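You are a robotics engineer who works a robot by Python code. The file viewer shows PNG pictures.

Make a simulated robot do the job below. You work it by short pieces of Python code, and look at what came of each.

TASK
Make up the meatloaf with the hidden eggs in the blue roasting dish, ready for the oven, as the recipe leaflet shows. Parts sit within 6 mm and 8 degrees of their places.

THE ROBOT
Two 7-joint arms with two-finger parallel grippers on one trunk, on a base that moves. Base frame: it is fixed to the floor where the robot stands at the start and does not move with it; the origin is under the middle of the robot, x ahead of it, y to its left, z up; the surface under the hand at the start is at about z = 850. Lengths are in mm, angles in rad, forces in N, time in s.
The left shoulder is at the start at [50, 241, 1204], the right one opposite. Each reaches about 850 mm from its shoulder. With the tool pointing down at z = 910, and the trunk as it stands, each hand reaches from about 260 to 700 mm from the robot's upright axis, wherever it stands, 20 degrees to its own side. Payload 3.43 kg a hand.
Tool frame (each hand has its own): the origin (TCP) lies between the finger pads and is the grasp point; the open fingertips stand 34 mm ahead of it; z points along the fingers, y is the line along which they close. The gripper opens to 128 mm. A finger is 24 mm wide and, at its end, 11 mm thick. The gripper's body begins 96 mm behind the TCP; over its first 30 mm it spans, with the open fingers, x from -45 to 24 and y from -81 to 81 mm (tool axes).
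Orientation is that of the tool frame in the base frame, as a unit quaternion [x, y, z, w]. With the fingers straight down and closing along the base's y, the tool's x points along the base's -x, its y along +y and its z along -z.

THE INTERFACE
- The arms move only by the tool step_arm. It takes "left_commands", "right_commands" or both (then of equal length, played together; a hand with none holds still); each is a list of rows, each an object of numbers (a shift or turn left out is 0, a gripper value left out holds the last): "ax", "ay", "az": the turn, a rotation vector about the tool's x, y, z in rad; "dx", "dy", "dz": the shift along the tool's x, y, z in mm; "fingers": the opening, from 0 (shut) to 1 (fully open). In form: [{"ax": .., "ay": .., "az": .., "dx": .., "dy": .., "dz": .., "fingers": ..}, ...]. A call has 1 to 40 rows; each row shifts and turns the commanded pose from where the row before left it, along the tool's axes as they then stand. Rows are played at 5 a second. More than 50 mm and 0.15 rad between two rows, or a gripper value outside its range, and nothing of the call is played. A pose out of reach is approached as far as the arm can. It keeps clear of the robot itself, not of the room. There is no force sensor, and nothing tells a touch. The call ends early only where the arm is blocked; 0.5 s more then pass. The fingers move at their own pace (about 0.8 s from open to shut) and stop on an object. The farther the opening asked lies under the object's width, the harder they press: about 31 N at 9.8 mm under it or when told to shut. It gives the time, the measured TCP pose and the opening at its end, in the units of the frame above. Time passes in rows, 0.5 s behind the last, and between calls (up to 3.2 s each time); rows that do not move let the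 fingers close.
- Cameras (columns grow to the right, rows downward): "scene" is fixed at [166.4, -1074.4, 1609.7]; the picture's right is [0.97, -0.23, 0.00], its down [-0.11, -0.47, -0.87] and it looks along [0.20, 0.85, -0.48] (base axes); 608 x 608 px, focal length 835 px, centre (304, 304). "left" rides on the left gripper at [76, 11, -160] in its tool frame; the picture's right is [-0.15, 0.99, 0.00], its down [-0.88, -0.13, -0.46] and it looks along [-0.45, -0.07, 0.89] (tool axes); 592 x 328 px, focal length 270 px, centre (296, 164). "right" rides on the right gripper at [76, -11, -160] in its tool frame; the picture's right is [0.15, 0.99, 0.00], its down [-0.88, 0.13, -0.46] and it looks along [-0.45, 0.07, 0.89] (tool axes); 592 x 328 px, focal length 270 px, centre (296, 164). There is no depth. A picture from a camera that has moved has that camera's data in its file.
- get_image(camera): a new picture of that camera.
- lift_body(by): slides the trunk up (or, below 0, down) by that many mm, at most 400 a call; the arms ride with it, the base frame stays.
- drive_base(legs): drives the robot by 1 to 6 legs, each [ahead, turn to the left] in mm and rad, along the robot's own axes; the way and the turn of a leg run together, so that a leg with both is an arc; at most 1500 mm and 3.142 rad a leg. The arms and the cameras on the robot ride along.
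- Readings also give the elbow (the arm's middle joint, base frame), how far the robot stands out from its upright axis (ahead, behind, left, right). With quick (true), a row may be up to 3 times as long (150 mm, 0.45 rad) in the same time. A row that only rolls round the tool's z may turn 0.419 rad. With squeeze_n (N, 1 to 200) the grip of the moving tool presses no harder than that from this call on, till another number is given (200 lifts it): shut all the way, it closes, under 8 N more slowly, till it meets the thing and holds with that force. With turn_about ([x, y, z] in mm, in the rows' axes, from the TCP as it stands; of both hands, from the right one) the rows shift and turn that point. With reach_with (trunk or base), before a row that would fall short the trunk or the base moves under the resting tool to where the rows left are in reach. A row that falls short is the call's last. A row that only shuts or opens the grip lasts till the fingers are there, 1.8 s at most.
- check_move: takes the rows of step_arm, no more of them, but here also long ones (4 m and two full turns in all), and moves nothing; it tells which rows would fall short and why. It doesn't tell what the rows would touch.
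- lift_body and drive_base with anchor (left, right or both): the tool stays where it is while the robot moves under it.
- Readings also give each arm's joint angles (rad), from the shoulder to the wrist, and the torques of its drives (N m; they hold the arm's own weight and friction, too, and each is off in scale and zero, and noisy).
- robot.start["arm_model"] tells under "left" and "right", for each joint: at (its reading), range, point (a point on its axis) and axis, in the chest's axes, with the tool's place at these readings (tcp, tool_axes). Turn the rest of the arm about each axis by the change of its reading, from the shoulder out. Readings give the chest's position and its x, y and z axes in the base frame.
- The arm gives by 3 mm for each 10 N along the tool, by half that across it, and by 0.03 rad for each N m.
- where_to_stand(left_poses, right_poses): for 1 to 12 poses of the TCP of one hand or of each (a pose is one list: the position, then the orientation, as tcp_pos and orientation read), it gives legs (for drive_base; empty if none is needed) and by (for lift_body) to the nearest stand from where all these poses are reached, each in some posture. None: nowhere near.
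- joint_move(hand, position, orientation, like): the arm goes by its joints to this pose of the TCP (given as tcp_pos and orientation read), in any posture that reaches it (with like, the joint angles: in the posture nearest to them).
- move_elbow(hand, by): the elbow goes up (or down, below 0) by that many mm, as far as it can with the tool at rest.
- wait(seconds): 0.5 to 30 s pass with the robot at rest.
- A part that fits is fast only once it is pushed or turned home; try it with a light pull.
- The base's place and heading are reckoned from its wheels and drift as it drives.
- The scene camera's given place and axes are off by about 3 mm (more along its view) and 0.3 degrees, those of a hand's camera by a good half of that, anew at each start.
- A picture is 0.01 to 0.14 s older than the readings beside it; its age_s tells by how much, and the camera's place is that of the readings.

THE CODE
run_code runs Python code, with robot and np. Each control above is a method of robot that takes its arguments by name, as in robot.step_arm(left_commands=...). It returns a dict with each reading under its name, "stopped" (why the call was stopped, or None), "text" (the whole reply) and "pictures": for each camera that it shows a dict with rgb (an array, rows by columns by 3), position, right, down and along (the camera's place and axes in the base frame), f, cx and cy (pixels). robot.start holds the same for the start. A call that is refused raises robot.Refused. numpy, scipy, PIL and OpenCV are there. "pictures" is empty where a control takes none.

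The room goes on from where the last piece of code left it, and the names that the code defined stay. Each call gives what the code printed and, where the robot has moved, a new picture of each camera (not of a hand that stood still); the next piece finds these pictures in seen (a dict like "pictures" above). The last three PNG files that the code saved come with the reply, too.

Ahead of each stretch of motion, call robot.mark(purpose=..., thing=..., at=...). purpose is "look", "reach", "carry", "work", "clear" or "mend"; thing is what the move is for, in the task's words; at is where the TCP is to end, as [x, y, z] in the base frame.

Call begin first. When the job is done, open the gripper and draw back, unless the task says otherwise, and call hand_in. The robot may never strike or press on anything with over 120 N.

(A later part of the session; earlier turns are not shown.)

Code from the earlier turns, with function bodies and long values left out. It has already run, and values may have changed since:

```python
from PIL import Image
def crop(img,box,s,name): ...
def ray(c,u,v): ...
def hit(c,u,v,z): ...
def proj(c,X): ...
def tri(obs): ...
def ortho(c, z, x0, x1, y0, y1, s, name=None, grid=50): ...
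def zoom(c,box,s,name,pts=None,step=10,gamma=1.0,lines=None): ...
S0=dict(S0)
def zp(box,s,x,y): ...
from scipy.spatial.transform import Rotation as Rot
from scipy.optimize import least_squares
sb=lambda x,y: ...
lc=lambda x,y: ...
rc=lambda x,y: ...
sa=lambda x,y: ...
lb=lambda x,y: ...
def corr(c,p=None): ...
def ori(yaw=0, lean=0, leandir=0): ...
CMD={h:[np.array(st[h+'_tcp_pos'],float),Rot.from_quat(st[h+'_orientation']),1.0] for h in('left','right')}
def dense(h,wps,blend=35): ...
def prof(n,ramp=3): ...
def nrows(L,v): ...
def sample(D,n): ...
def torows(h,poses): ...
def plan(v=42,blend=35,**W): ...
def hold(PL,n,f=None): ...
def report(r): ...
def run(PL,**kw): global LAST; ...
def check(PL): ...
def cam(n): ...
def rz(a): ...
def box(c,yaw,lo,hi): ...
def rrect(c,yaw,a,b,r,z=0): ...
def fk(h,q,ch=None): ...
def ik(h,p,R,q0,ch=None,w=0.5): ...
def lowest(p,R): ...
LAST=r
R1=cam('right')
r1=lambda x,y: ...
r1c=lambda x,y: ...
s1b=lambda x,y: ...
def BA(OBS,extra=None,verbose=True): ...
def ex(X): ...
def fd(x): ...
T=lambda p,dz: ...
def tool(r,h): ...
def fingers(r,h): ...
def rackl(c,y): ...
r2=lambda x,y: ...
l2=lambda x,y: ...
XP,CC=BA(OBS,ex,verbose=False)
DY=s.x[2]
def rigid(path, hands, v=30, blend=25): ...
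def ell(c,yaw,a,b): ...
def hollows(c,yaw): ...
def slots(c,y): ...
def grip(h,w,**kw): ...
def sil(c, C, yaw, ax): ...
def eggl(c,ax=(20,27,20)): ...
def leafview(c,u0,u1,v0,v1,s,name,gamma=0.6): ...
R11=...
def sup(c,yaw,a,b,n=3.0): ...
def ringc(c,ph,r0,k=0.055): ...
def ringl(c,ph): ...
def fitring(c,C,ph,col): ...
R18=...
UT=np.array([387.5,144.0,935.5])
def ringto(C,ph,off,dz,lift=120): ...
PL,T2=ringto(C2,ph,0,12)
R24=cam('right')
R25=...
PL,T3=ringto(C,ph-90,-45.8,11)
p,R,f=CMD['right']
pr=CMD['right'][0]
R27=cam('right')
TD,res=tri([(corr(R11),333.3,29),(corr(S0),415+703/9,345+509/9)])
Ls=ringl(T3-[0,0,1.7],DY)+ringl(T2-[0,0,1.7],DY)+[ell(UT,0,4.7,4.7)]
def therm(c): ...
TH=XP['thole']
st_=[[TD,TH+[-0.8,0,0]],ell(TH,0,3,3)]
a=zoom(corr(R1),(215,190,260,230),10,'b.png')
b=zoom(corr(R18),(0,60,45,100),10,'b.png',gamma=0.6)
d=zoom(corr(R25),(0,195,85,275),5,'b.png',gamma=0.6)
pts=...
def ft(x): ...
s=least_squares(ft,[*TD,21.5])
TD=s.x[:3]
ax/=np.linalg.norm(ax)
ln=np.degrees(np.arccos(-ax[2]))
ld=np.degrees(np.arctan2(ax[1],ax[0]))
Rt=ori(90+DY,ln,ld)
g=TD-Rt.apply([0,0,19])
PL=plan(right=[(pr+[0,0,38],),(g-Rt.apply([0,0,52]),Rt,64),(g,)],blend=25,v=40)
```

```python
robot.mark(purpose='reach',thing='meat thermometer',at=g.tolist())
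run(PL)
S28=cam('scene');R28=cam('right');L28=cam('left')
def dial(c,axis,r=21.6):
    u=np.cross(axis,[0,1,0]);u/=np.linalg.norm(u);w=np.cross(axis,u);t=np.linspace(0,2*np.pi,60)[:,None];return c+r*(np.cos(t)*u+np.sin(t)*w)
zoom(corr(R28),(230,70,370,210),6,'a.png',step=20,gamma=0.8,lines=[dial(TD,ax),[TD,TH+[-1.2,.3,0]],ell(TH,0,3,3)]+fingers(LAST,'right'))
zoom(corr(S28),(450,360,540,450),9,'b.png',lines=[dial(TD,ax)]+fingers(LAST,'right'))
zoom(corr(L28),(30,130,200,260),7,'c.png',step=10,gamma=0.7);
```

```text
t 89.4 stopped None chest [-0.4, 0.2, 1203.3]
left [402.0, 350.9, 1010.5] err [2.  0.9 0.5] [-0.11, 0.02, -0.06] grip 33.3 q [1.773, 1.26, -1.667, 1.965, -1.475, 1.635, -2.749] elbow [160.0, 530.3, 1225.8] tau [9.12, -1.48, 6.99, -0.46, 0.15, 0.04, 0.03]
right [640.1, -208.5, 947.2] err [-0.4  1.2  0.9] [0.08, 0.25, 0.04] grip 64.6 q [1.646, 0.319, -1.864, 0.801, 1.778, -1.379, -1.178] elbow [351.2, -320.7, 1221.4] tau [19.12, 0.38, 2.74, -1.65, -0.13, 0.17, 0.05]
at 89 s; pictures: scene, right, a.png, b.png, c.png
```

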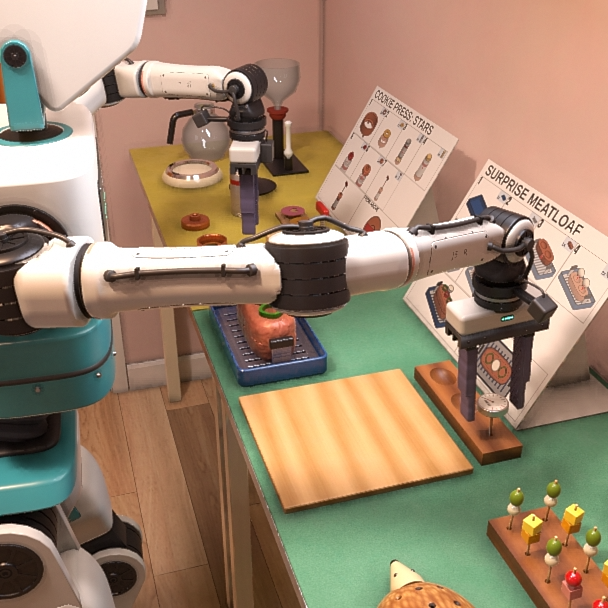

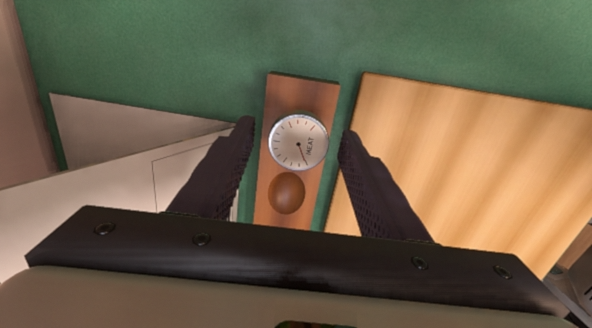

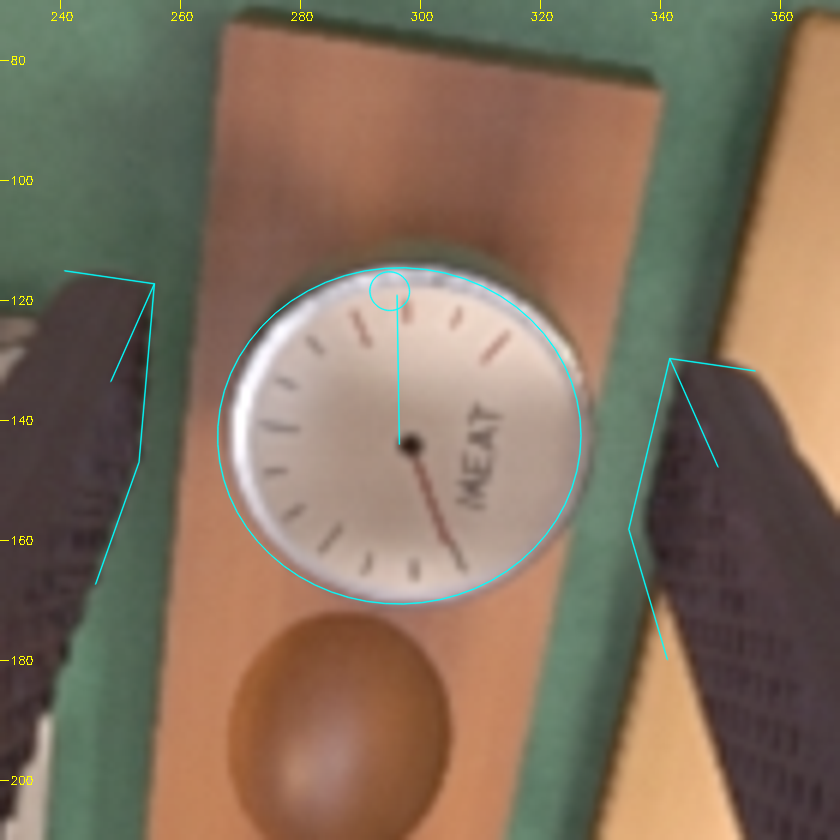

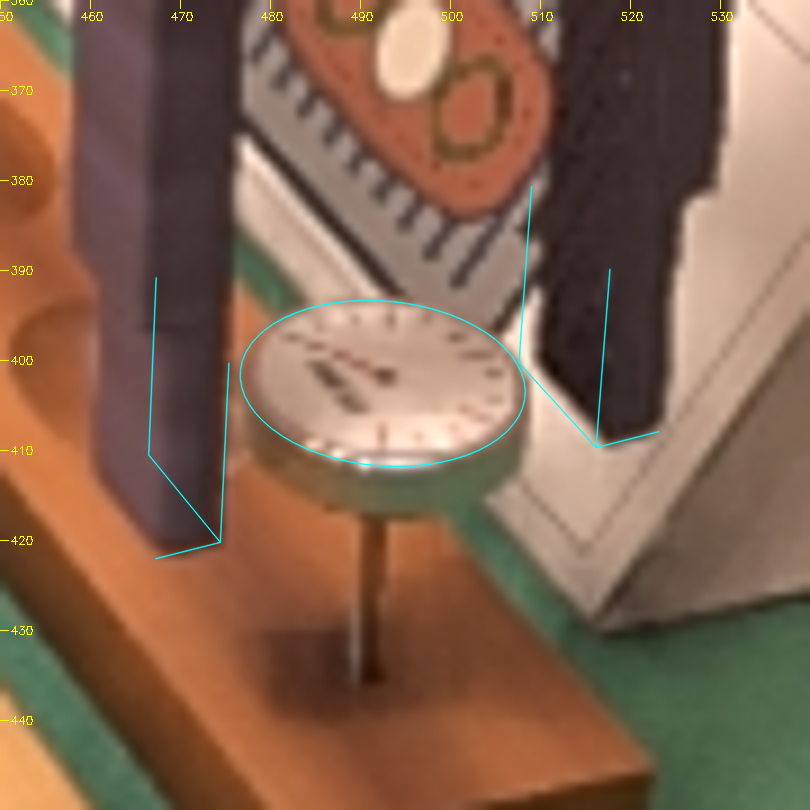

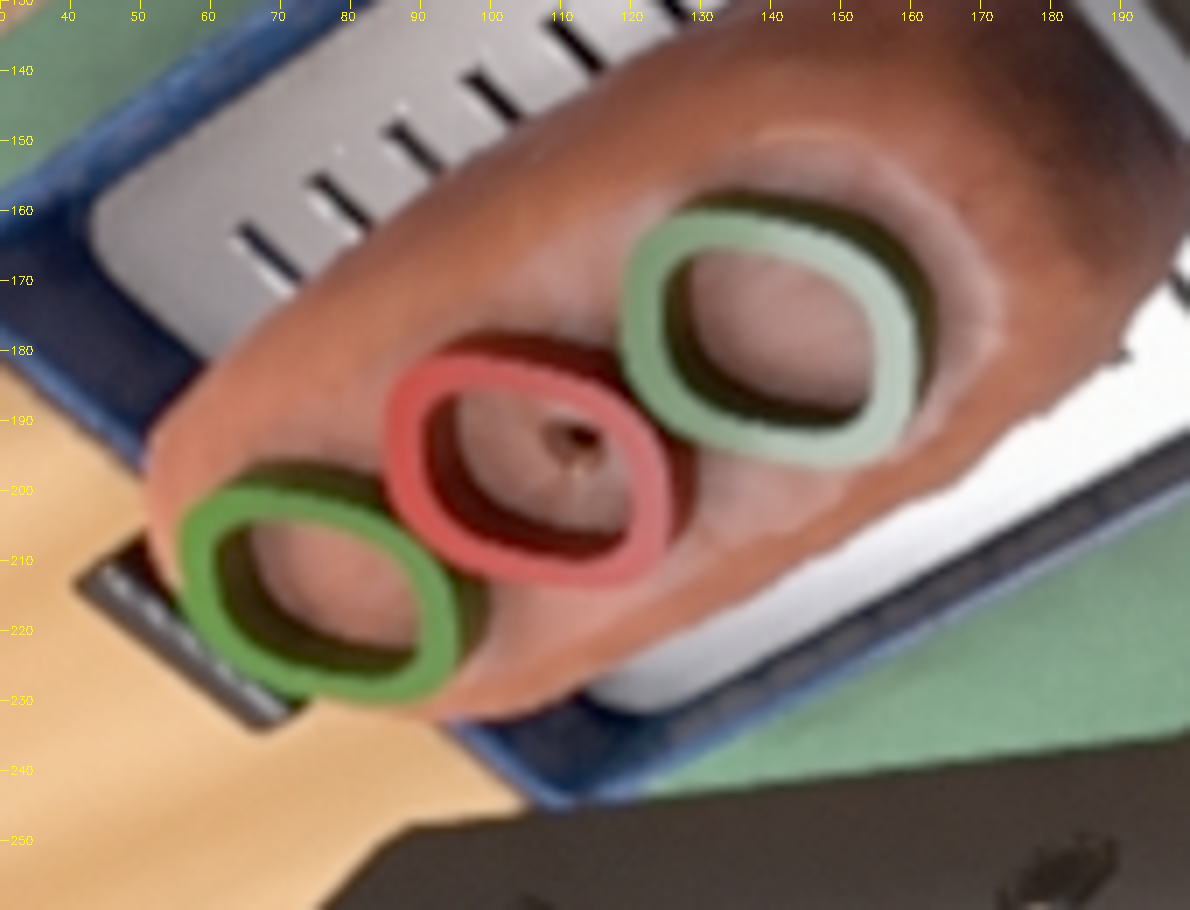

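```python
grip('right',0,squeeze_n=16)
assert 38<LAST['right_grip_width']<46
R29=cam('right');S29=cam('scene');G29=LAST
p,R,f=CMD['right'];Rp=ori(90+DY);tg=np.r_[UT[:2],1041]
PL=plan(right=[(p-R.apply([0,0,55]),),([540,-60,1058],Rp),(tg+[0,0,20],),(tg,)],blend=25,v=36)
c=check(PL)
if 'every row is in reach' in c['text']:
    robot.mark(purpose='carry',thing='meat thermometer',at=tg.tolist())
    run(PL)
    S30=cam('scene');R30=cam('right');L30=cam('left');G30=LAST
    pm,Rm=tool(LAST,'right');Ls=[[pm+Rm.apply([0,0,19]),pm+Rm.apply([0,0,93])],ell(UT,0,4.7,4.7)]
    zoom(corr(R30),(240,70,360,190),7,'a.png',step=10,gamma=0.7,lines=Ls)
    zoom(corr(L30),(10,170,140,280),9,'b.png',step=10,gamma=0.7,lines=Ls)
    zoom(corr(S30),(230,230,300,320),11,'c.png',gamma=0.8,lines=Ls)
```

```text
t 91.2 stopped None chest [-0.4, 0.2, 1203.3]
left [402.0, 350.9, 1010.5] err [2.  0.9 0.5] [-0.11, 0.02, -0.06] grip 33.3 q [1.773, 1.26, -1.667, 1.965, -1.475, 1.635, -2.749] elbow [160.0, 530.3, 1225.8] tau [9.18, -2.06, 7.06, -0.4, 0.14, 0.02, 0.01]
right [640.0, -208.3, 947.2] err [-0.5  1.4  0.9] [0.08, 0.25, 0.04] grip 43.0 q [1.646, 0.319, -1.862, 0.803, 1.777, -1.377, -1.178] elbow [351.2, -320.7, 1221.4] tau [19.2, 0.44, 2.48, -1.55, 0.01, 0.13, 0.02]
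17 rows: every row is in reach
t 95.0 stopped None chest [1.8, -0.4, 1202.8]
left [402.1, 350.9, 1010.6] err [2.1 0.9 0.6] [-0.11, 0.02, -0.06] grip 33.3 q [1.775, 1.26, -1.665, 1.965, -1.473, 1.641, -2.749] elbow [163.1, 531.7, 1224.2] tau [9.04, -1.97, 6.98, -0.51, 0.15, -0.06, 0.0]
right [388.3, 145.7, 1042.5] err [0.8 1.7 1.5] [0.08, -0.08, 0.03] grip 43.0 q [1.923, -0.236, -1.723, 1.25, 1.972, -1.464, -0.197] elbow [328.4, -151.1, 1304.0] tau [13.77, 3.97, 3.79, -2.39, 0.0, 0.06, -0.04]
at 95 s; pictures: scene, right, a.png, b.png, c.png
```

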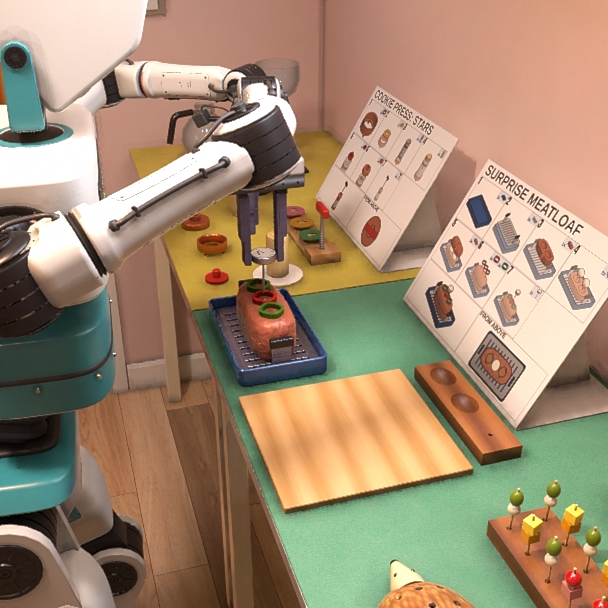

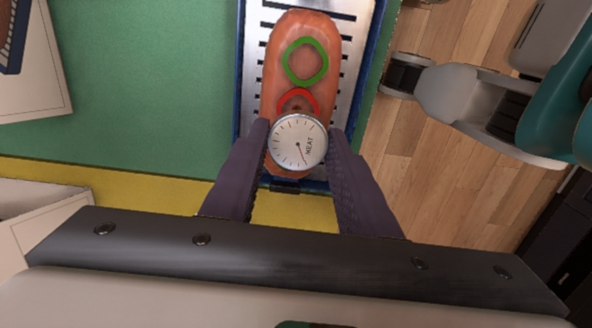

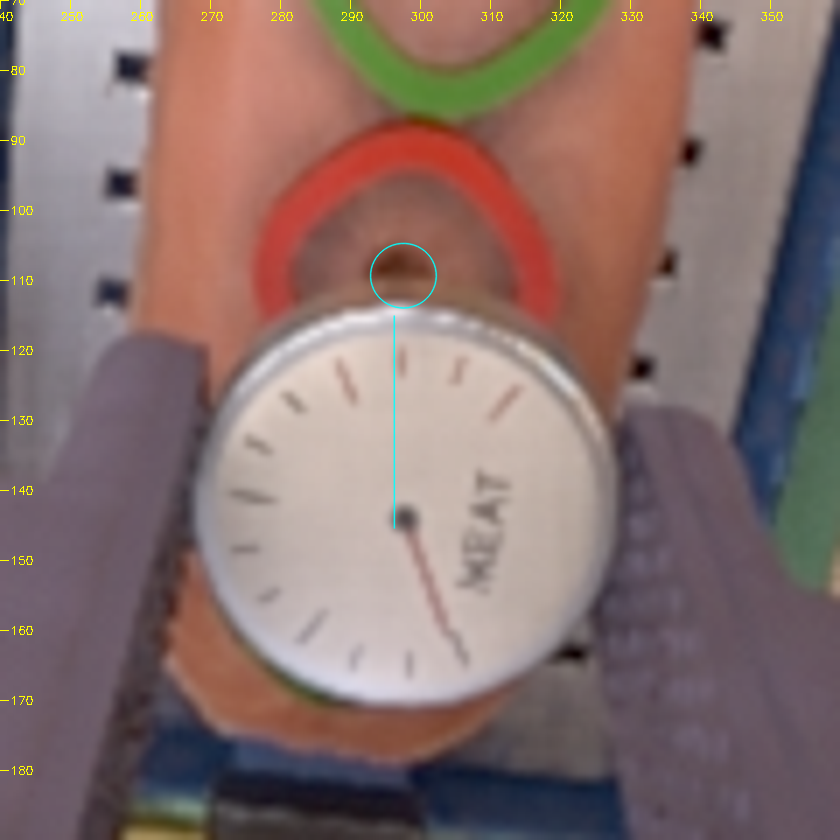

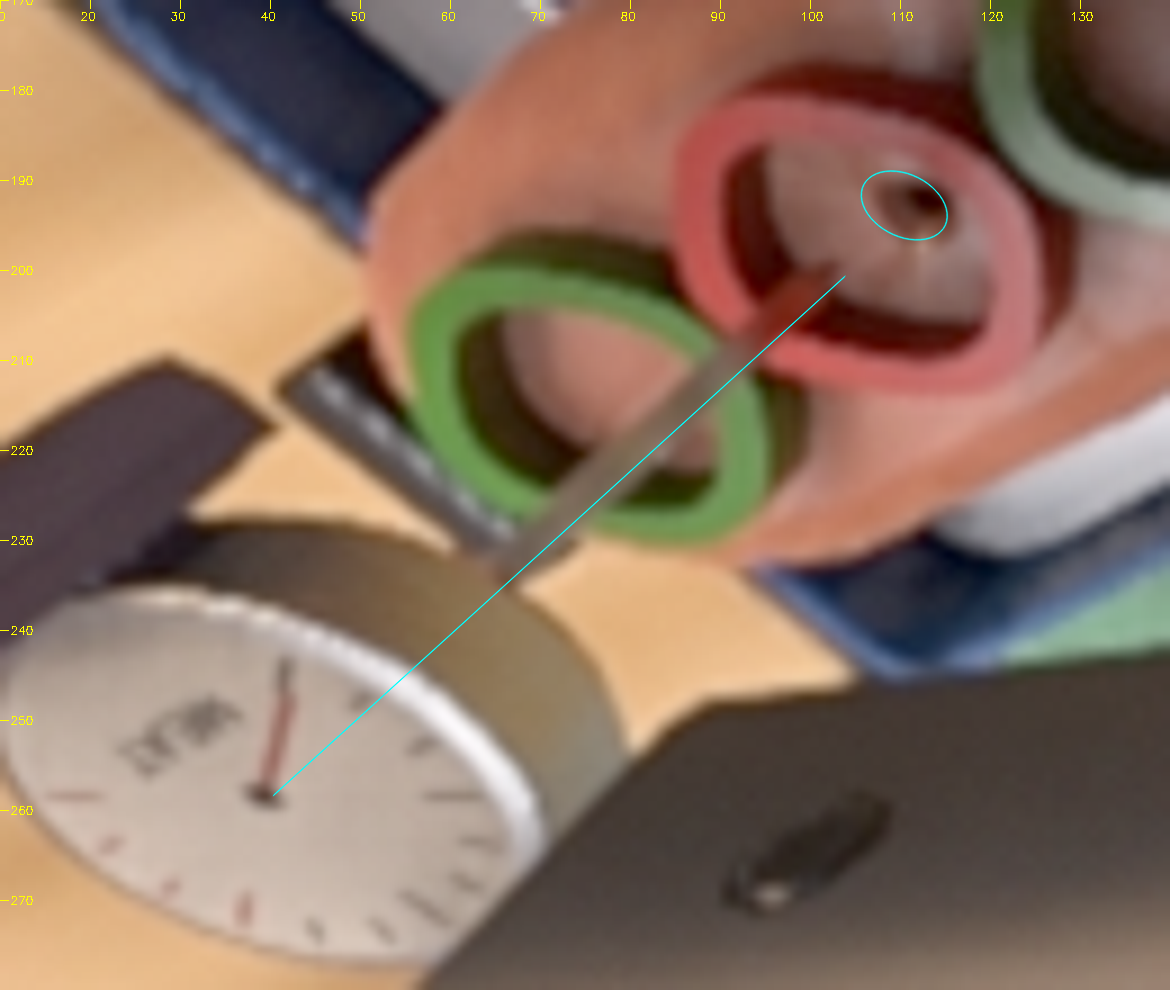

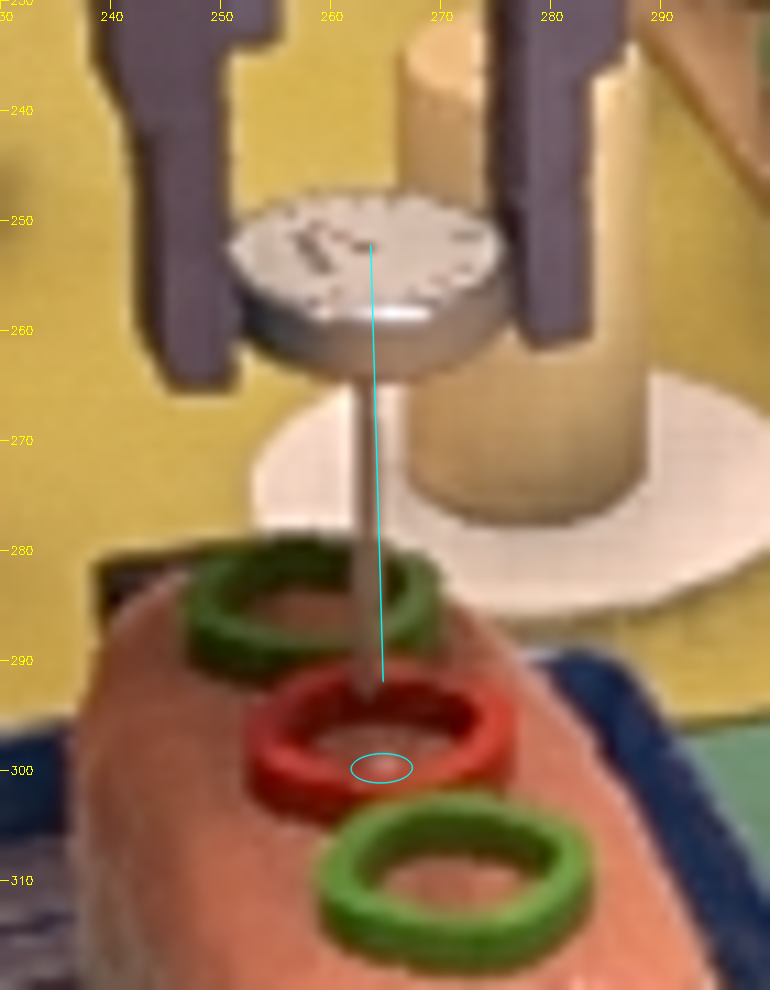

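```python
def avg(n,k=6):
    cs=[cam(n) for i in range(k)];c=dict(cs[-1]);c['rgb']=np.mean([x['rgb'] for x in cs],0).astype(np.uint8);return c
L30=avg('left');S30=avg('scene')
a=zoom(L30,(88,182,123,217),18,'a.png',step=5,gamma=0.7);b=zoom(S30,(247,275,282,310),18,'a.png',step=5,gamma=0.7)
Image.fromarray(np.hstack([a,b])).save('a.png')
cl,cs_,cr=corr(L30),corr(S30),corr(R30)
tip=tri([(cl,103.3,199.3),(cs_,263.4,293.7)]);hole=tri([(cl,111.7,193.0),(cs_,264.7,299.9)]);dl=tri([(cl,39.2,258.4),(cs_,263.2,252.3)])
print(tip,hole,dl,sep='\n');print(tri([(cl,39.2,258.4),(cs_,263.2,252.3),(cr,297.6,144)]),tri([(cl,111.7,193.0),(cs_,264.7,299.9),(cr,297,109)]))
```

```text
(array([386.6, 144.5, 947.4]), [array([-0.5, -0.8]), array([ 0.5, -0.2])])
(array([388. , 144.6, 935. ]), [array([-0.2, -0.3]), array([ 0.2, -0.1])])
(array([ 387.7,  145.4, 1023.7]), [array([-0.1, -0.3]), array([ 0.1, -0.1])])
(array([ 387.7,  144.8, 1023.6]), [array([-0.6, -0.1]), array([0.2, 0.1]), array([-0.2,  0.4])]) (array([388. , 144.2, 934.9]), [array([-0.4, -0.2]), array([0.3, 0.1]), array([-0. ,  0.3])])
at 95 s; pictures: a.png
```

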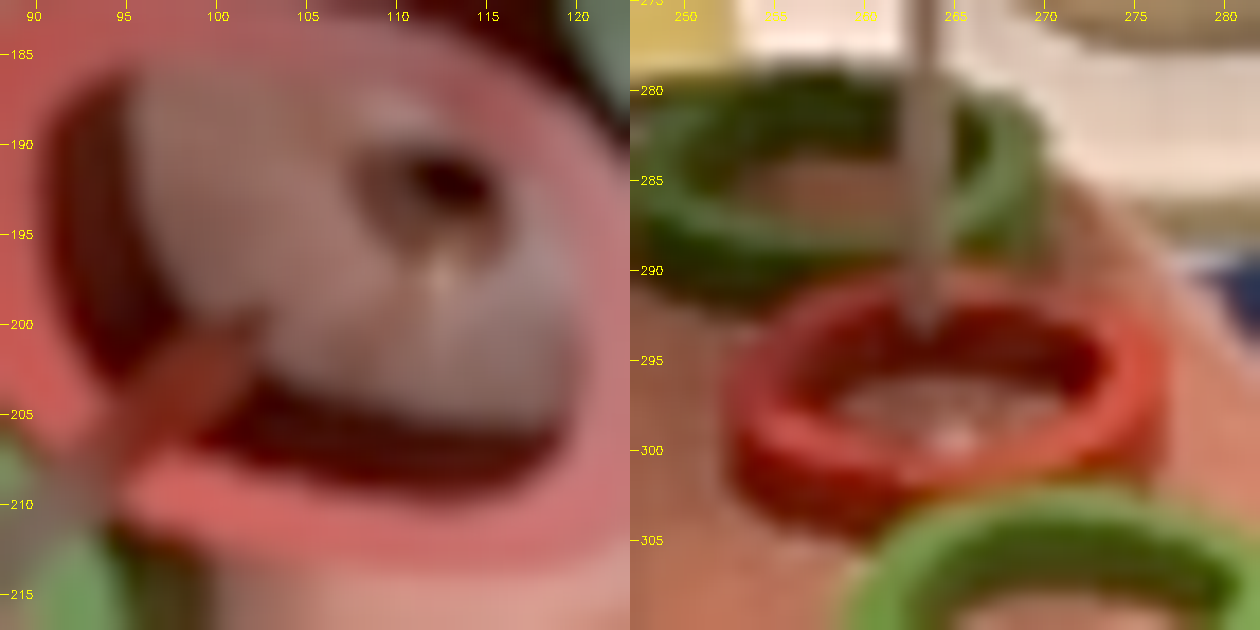

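```python
Sx=avg('scene',10)
im=leafview(corr(Sx),40,190,0,105,9,'a.png',gamma=1.0)
```

```text
at 95 s; pictures: a.png
```

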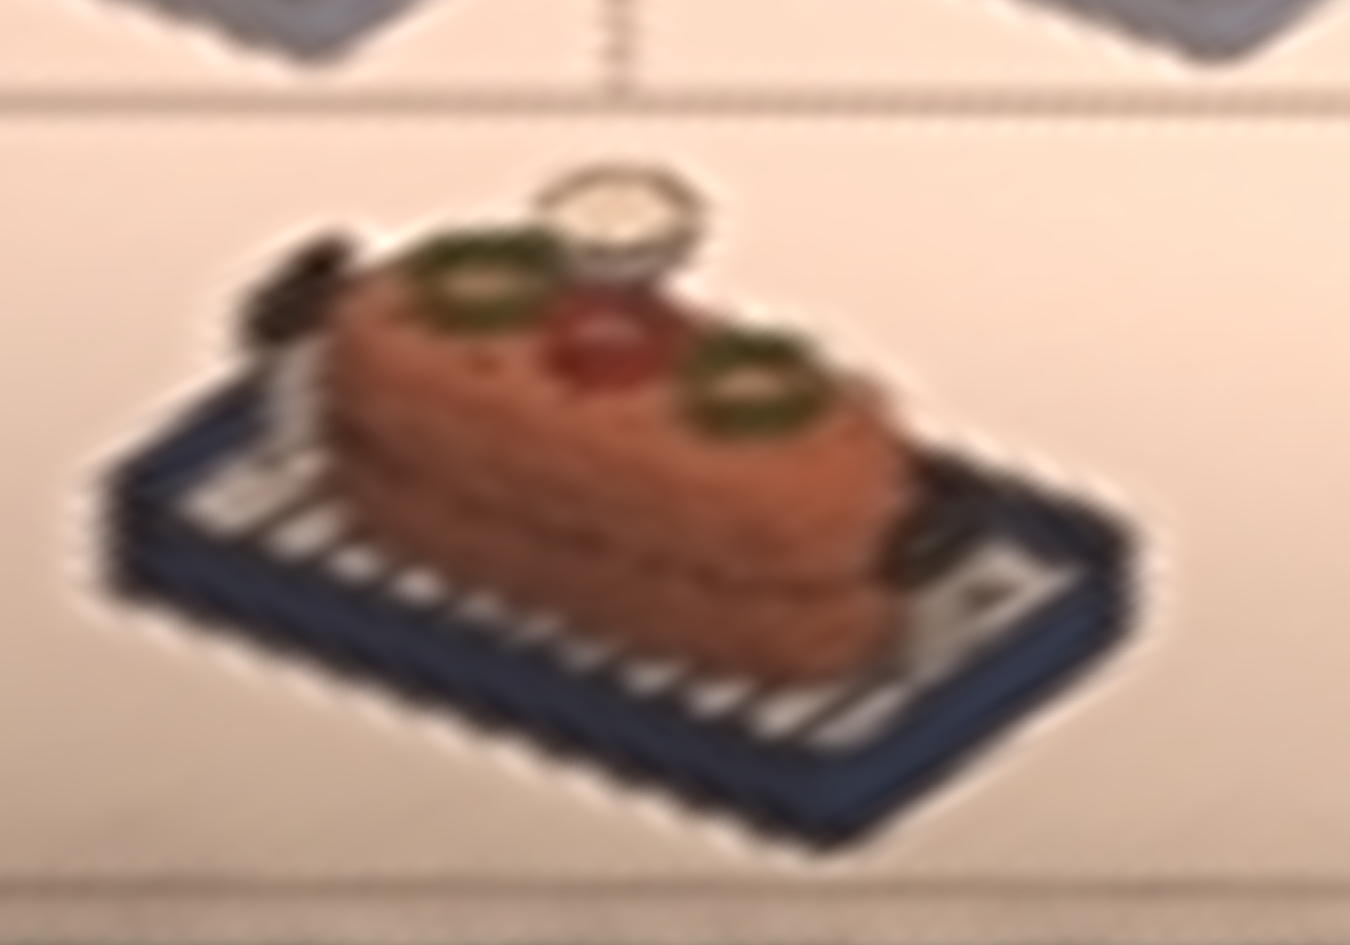

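```python
p,R,f=CMD['right']
d=tip[0]-dl[0];d/=np.linalg.norm(d);rv=np.cross(d,[0,0,-1.])*0.8;Q=Rot.from_rotvec(rv)
pm,_=tool(G30,'right');tp=tip[0]+(p-pm)   # tip in the commanded frame
shift=np.r_[(hole[0]-tip[0])[:2],0]
p1=tp+shift+Q.apply(p-tp);print(p1-p,np.degrees(rv))
PL=plan(right=[(p1+[0,0,-5],Q*R),(p1+[0,0,-40],)],blend=3,v=6)
robot.mark(purpose='work',thing='meat thermometer',at=(p1+[0,0,-44]).tolist())
run(PL)
S31=avg('scene',3);R31=cam('right');L31=avg('left',3)
a=zoom(L31,(40,175,130,255),8,'a.png',step=10,gamma=0.7);b=zoom(S31,(225,245,305,325),8,'a.png',step=10,gamma=0.7)
Image.fromarray(np.hstack([a,b])).save('a.png')
```

```text
[ 0.3 -0.7  0. ] [ 0.5 -0.7  0. ]
t 97.3 stopped None chest [1.7, -0.3, 1202.8]
left [402.0, 350.9, 1010.5] err [2.  0.9 0.5] [-0.11, 0.02, -0.06] grip 33.3 q [1.775, 1.26, -1.665, 1.965, -1.473, 1.639, -2.749] elbow [163.1, 531.7, 1224.2] tau [9.1, -1.92, 7.04, -0.39, 0.14, 0.02, 0.03]
right [389.4, 143.4, 1001.9] err [1.6 0.1 0.9] [0.1, 0.12, -0.05] grip 43.0 q [1.857, -0.229, -1.768, 1.297, 1.906, -1.393, -0.166] elbow [334.9, -153.3, 1281.5] tau [13.29, 3.2, 3.66, -2.3, -0.03, 0.02, -0.1]
at 97 s; pictures: scene, right, a.png
```

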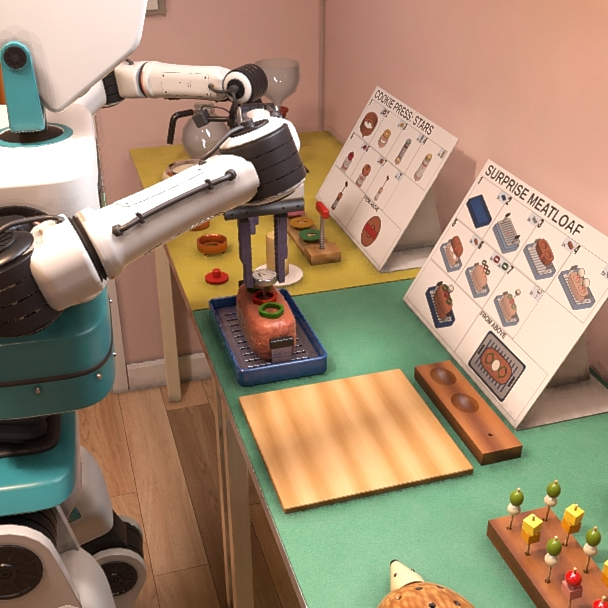

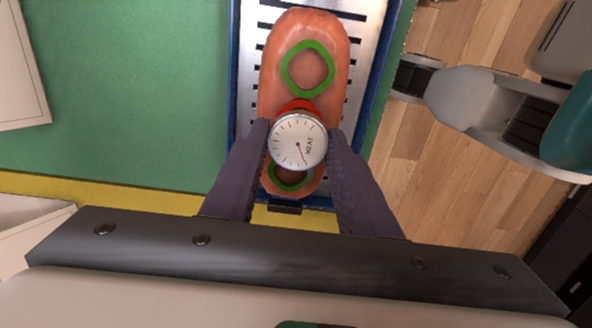

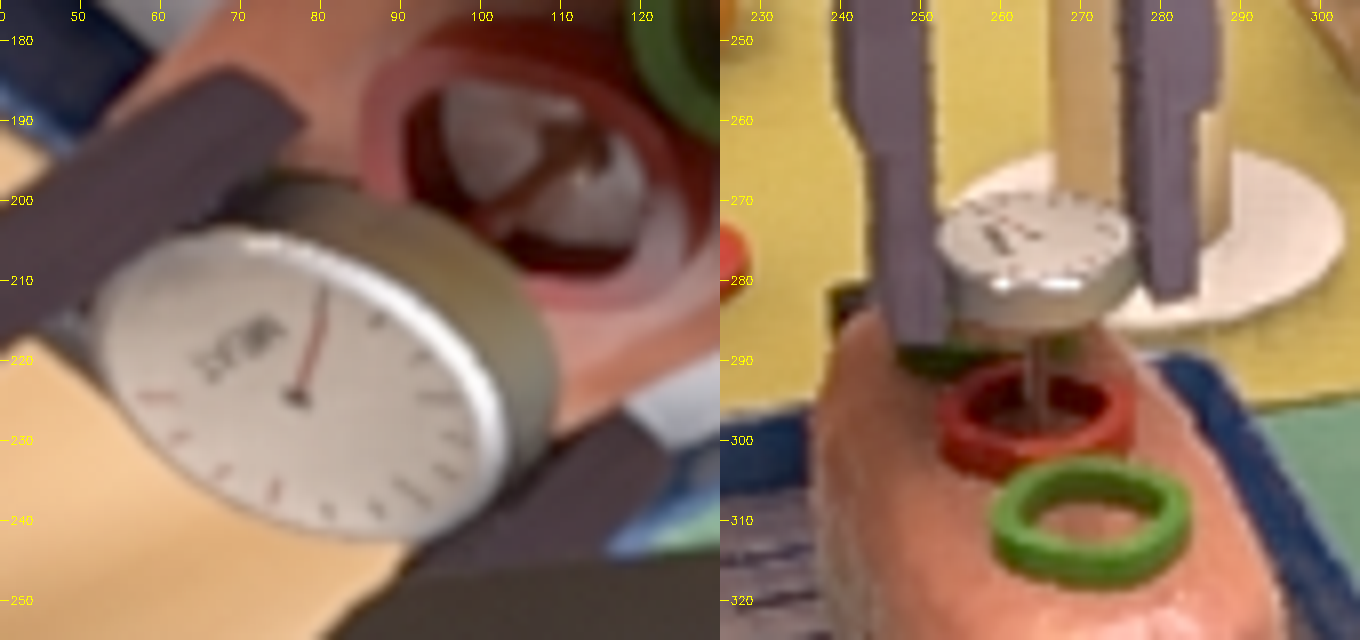

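```python
p,R,f=CMD['right']
robot.mark(purpose='work',thing='meat thermometer',at=(p+[0,0,-7]).tolist())
run(plan(right=[(p+[0,0,-7],)],v=2.5))
S32=avg('scene',3);R32=cam('right');L32=avg('left',3)
a=zoom(L32,(40,175,130,255),8,'a.png',step=10,gamma=0.7);b=zoom(S32,(225,245,305,325),8,'a.png',step=10,gamma=0.7)
Image.fromarray(np.hstack([a,b])).save('a.png')
```

```text
t 98.6 stopped None chest [0.4, -0.8, 1204.0]
left [401.8, 350.7, 1010.6] err [1.8 0.7 0.6] [-0.11, 0.02, -0.06] grip 33.3 q [1.772, 1.26, -1.667, 1.965, -1.477, 1.635, -2.749] elbow [162.5, 528.3, 1223.0] tau [9.0, -1.38, 7.03, -0.43, 0.17, 0.05, 0.01]
right [388.9, 144.4, 997.7] err [1.1 1.1 3.7] [0.1, -0.04, -0.05] grip 43.0 q [1.857, -0.236, -1.791, 1.297, 1.911, -1.372, -0.166] elbow [335.9, -150.6, 1282.9] tau [12.17, 1.97, 2.66, -2.08, 0.01, 0.2, 0.01]
at 99 s; pictures: scene, right, a.png
```

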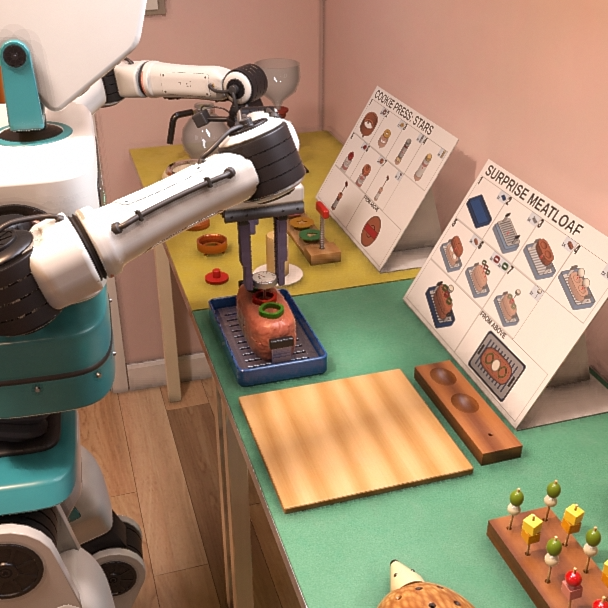

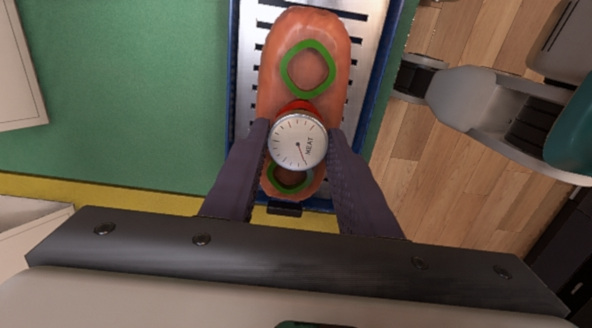

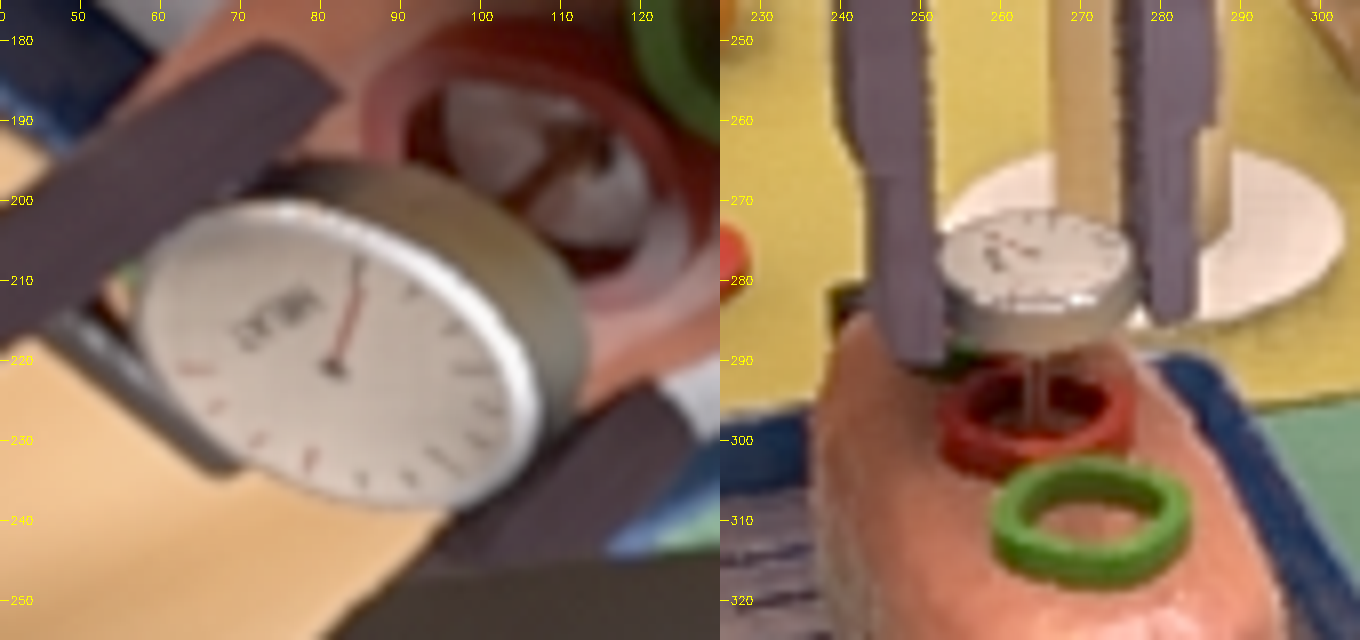

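```python
print(tri([(corr(L31),77.0,224.5),(corr(S31),264.2,274.4)])[0],tri([(corr(L32),81.6,220.9),(corr(S32),264.3,276.6)])[0])
p,R,f=CMD['right']
run(plan(right=[(p+[0,0,-3.5],)],v=2.5))
S33=avg('scene',3);R33=cam('right');L33=avg('left',3)
a=zoom(L33,(40,175,130,255),8,'a.png',step=10,gamma=0.7);b=zoom(S33,(225,245,305,325),8,'a.png',step=10,gamma=0.7)
Image.fromarray(np.hstack([a,b])).save('a.png')
```

```text
[388.2 143.7 983.8] [388.2 144.4 979.3]
t 99.8 stopped None chest [-0.1, -0.9, 1204.0]
left [401.4, 350.5, 1009.9] err [ 1.4  0.5 -0.1] [0.0, 0.0, -0.06] grip 33.3 q [1.772, 1.26, -1.667, 1.965, -1.477, 1.635, -2.749] elbow [162.5, 528.3, 1223.0] tau [9.03, -2.02, 7.12, -0.38, 0.17, 0.05, 0.01]
right [388.2, 145.3, 996.2] err [0.4 2.  5.7] [0.26, -0.04, -0.05] grip 43.0 q [1.854, -0.234, -1.789, 1.299, 1.908, -1.368, -0.164] elbow [336.8, -149.5, 1281.2] tau [9.66, 2.41, 0.41, -0.77, -0.21, 0.05, 0.01]
at 100 s; pictures: scene, a.png
```

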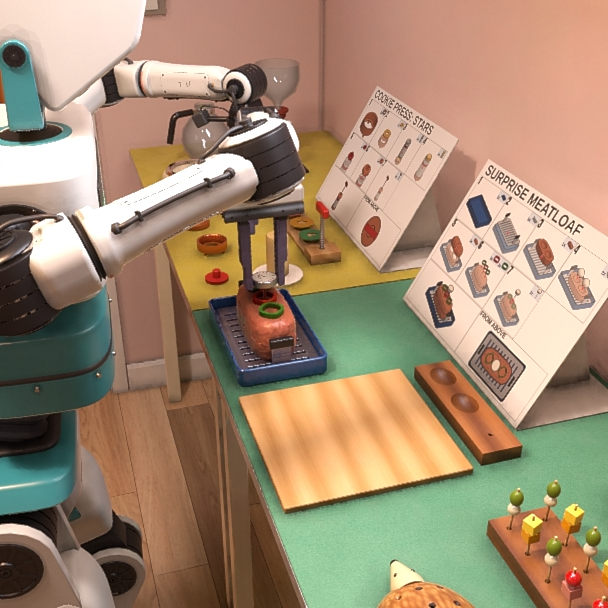

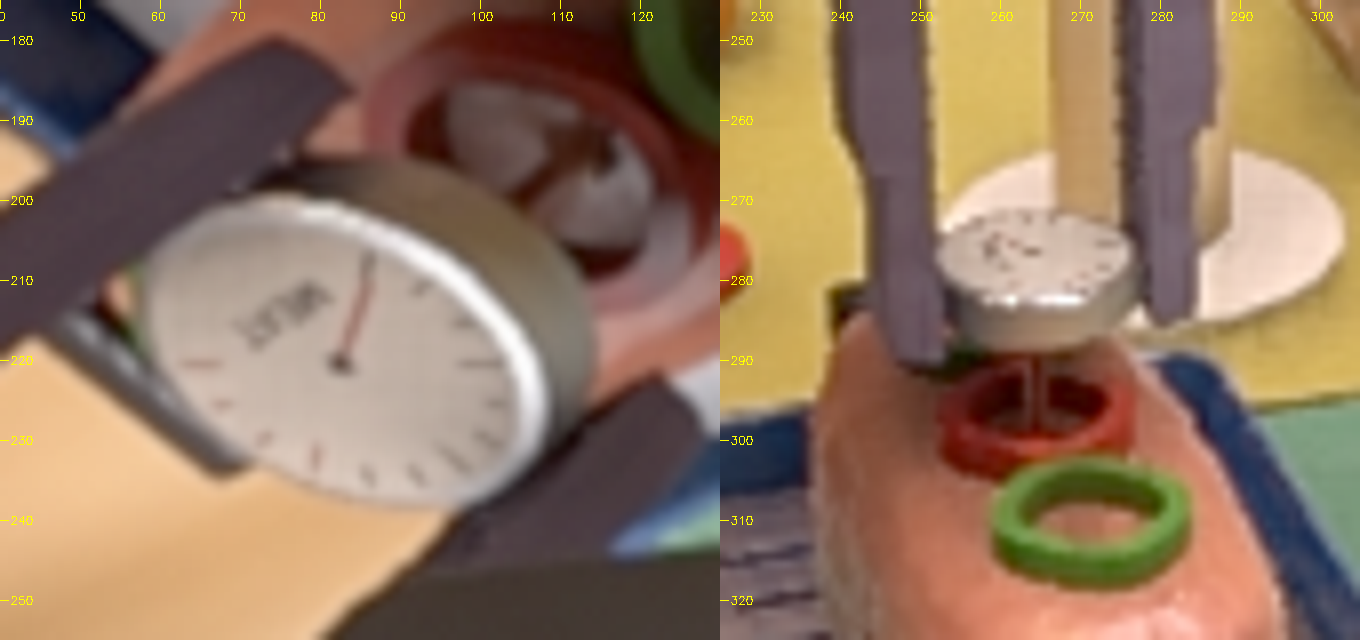

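```python
p,R,f=CMD['right'];p=p+[0,0,4.5]
end=np.array([380,-150,1075.])
robot.mark(purpose='clear',thing='meat thermometer',at=end.tolist())
run({'right':[(p,R,f),(p,R,72/128)]})
S34=avg('scene',3);R34=avg('right',3);L34=avg('left',3)
PL=plan(right=[(p+[0,0,62],None,100),(end,ori(90+DY,12,90),128)],left=[(CMD['left'][0],None,128)],blend=25,v=40)
c=check(PL)
if 'every row is in reach' in c['text']:
    run(PL)
    S35=avg('scene',4);R35=avg('right',4)
    zoom(S35,(195,255,345,395),7,'a.png',gamma=0.8)
    zoom(L34,(10,50,260,260),4,'b.png',step=20,gamma=0.7)
    zoom(R34,(200,0,420,235),4,'c.png',step=20,gamma=0.8)
```

```text
t 100.7 stopped None chest [0.6, -0.7, 1203.8]
left [402.9, 350.5, 1008.5] err [ 2.9  0.5 -1.5] [-0.11, 0.02, -0.06] grip 33.3 q [1.773, 1.26, -1.665, 1.965, -1.475, 1.637, -2.749] elbow [162.5, 528.3, 1223.0] tau [9.22, -2.11, 7.07, -0.37, 0.14, 0.0, 0.03]
right [387.7, 142.4, 993.7] err [-0.1 -0.9 -1.3] [-0.15, 0.03, -0.05] grip 71.8 q [1.852, -0.237, -1.791, 1.293, 1.908, -1.375, -0.168] elbow [334.1, -149.7, 1278.4] tau [13.49, 2.6, 3.95, -2.29, 0.07, -0.04, -0.02]
12 rows: every row is in reach
t 103.5 stopped None chest [0.4, -0.1, 1203.6]
left [403.0, 350.4, 1008.9] err [ 3.   0.4 -1.1] [-0.04, -0.23, -0.06] grip 128.0 q [1.772, 1.262, -1.665, 1.967, -1.478, 1.634, -2.749] elbow [158.6, 528.8, 1222.9] tau [9.31, -1.98, 7.02, -0.33, 0.15, 0.06, 0.04]
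right [381.2, -151.0, 1075.8] err [ 1.2 -1.   0.8] [0.1, -0.02, 0.05] grip 127.1 q [1.957, 0.885, -1.672, 2.061, 1.96, -1.436, -0.464] elbow [247.8, -468.8, 1282.7] tau [11.56, -1.39, 3.87, -2.07, 0.05, 0.26, 0.04]
at 104 s; pictures: scene, right, left, a.png, b.png, c.png
```

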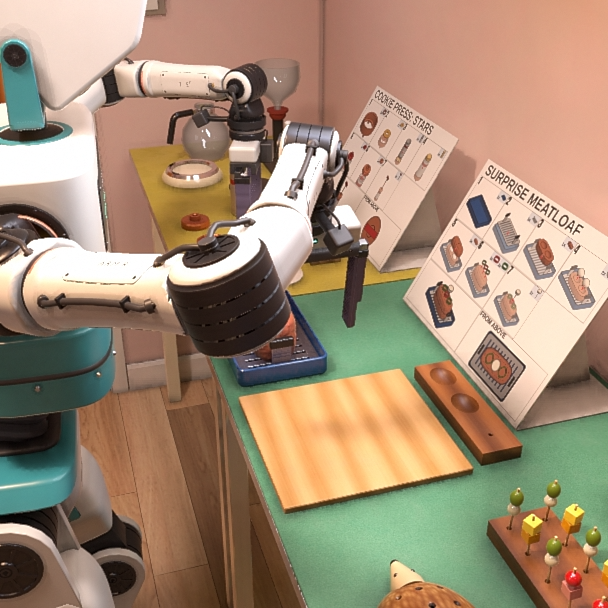

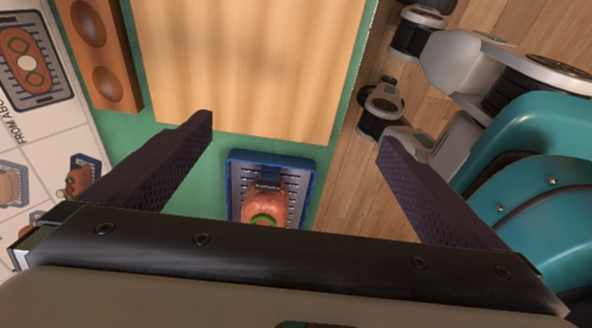

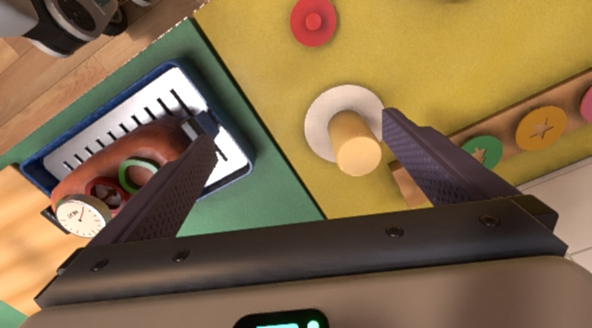

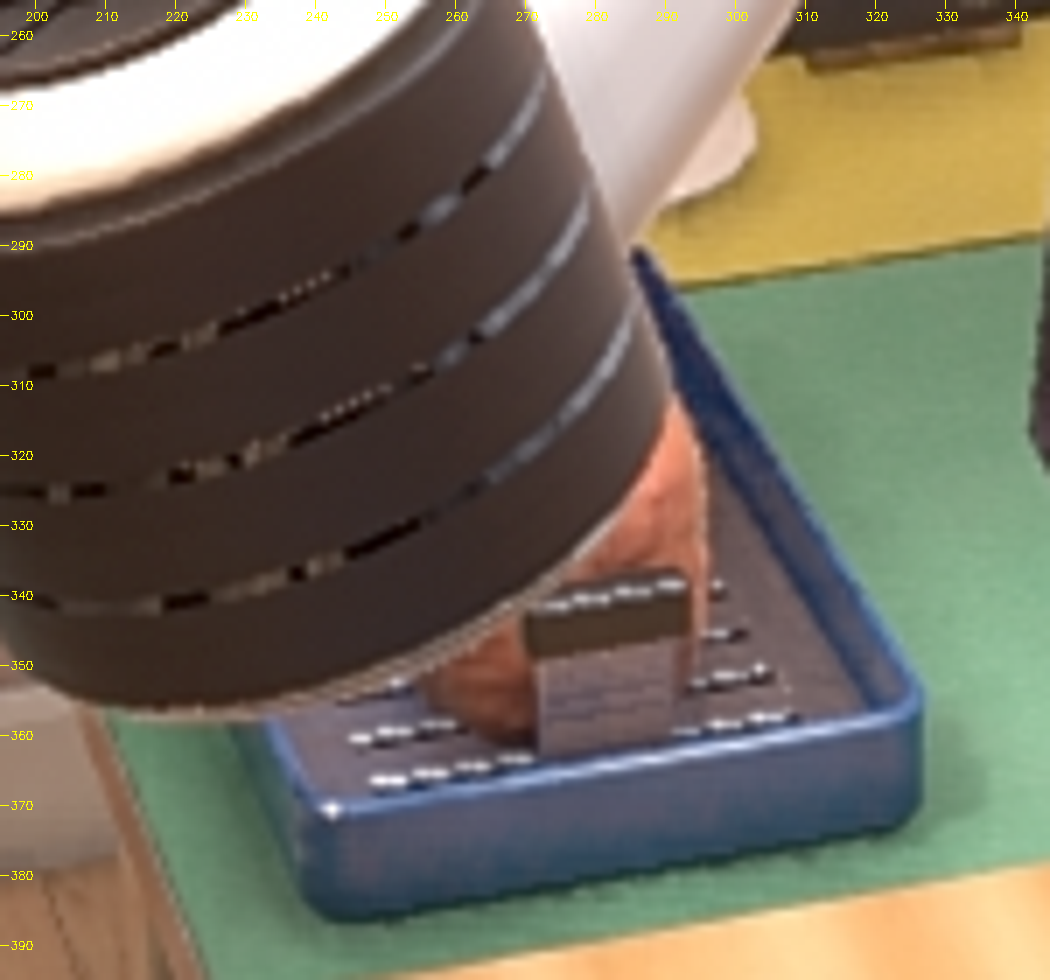

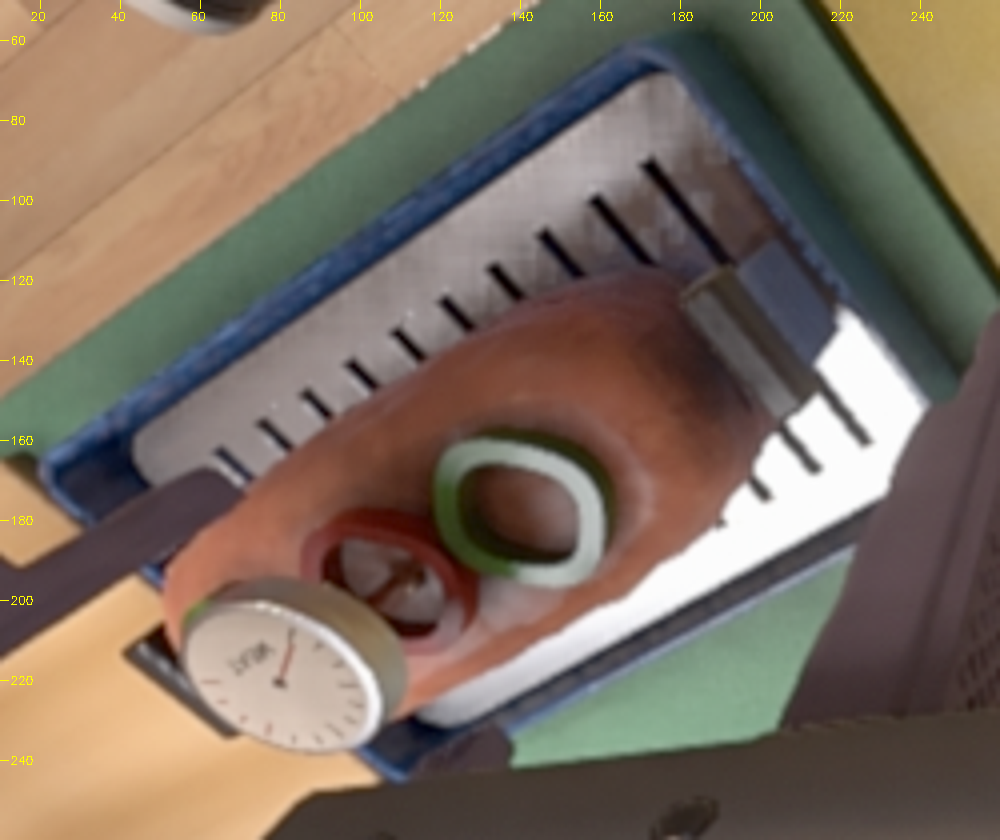

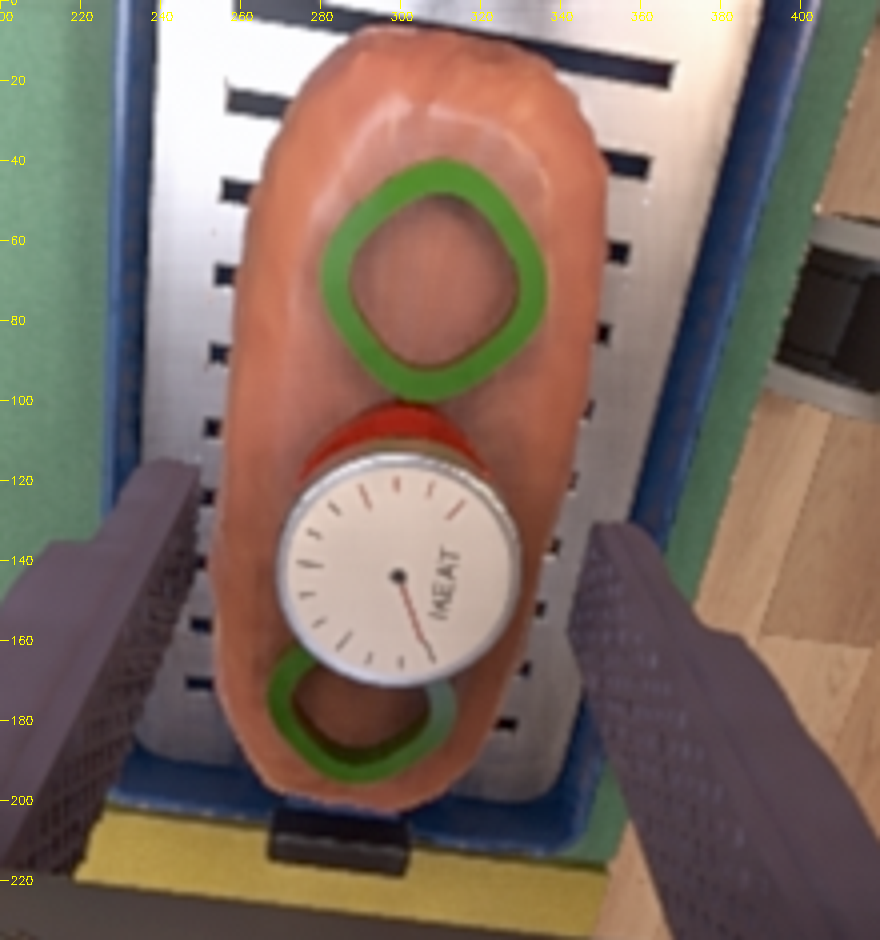

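```python
L35=avg('left',4)
loc=lambda X: rz(-DY).apply(np.array(X)-np.r_[UT[:2],0])
print('dial',loc(tri([(corr(R34),299.6,144.2),(corr(L34),79.7,220.7)])[0]))
for nm,off,col,im in(('green near',-45,'g',R34),('red',0,'r',R24),('green far',45,'g',R24)):
    x=fitring(corr(im),UT+rz(DY).apply([0,off,7.7]),DY,col);print(nm,loc([x[0],x[1],0])[:2],round(x[2]-DY,1))
a=zoom(L34,(30,140,180,250),5,'a.png',gamma=0.7);b=zoom(L35,(30,140,180,250),5,'a.png',gamma=0.7)
Image.fromarray(np.hstack([a,b])).save('a.png')
zoom(S34,(195,255,345,395),6,'b.png',gamma=0.8);
```

```text
dial [ -0.2  -2.4 977. ]
green near [ -0.5 -46.8] 0.5
red [-0.6 -3.4] 1.9
green far [ 0.3 45.5] -0.2
at 104 s; pictures: a.png, b.png
```

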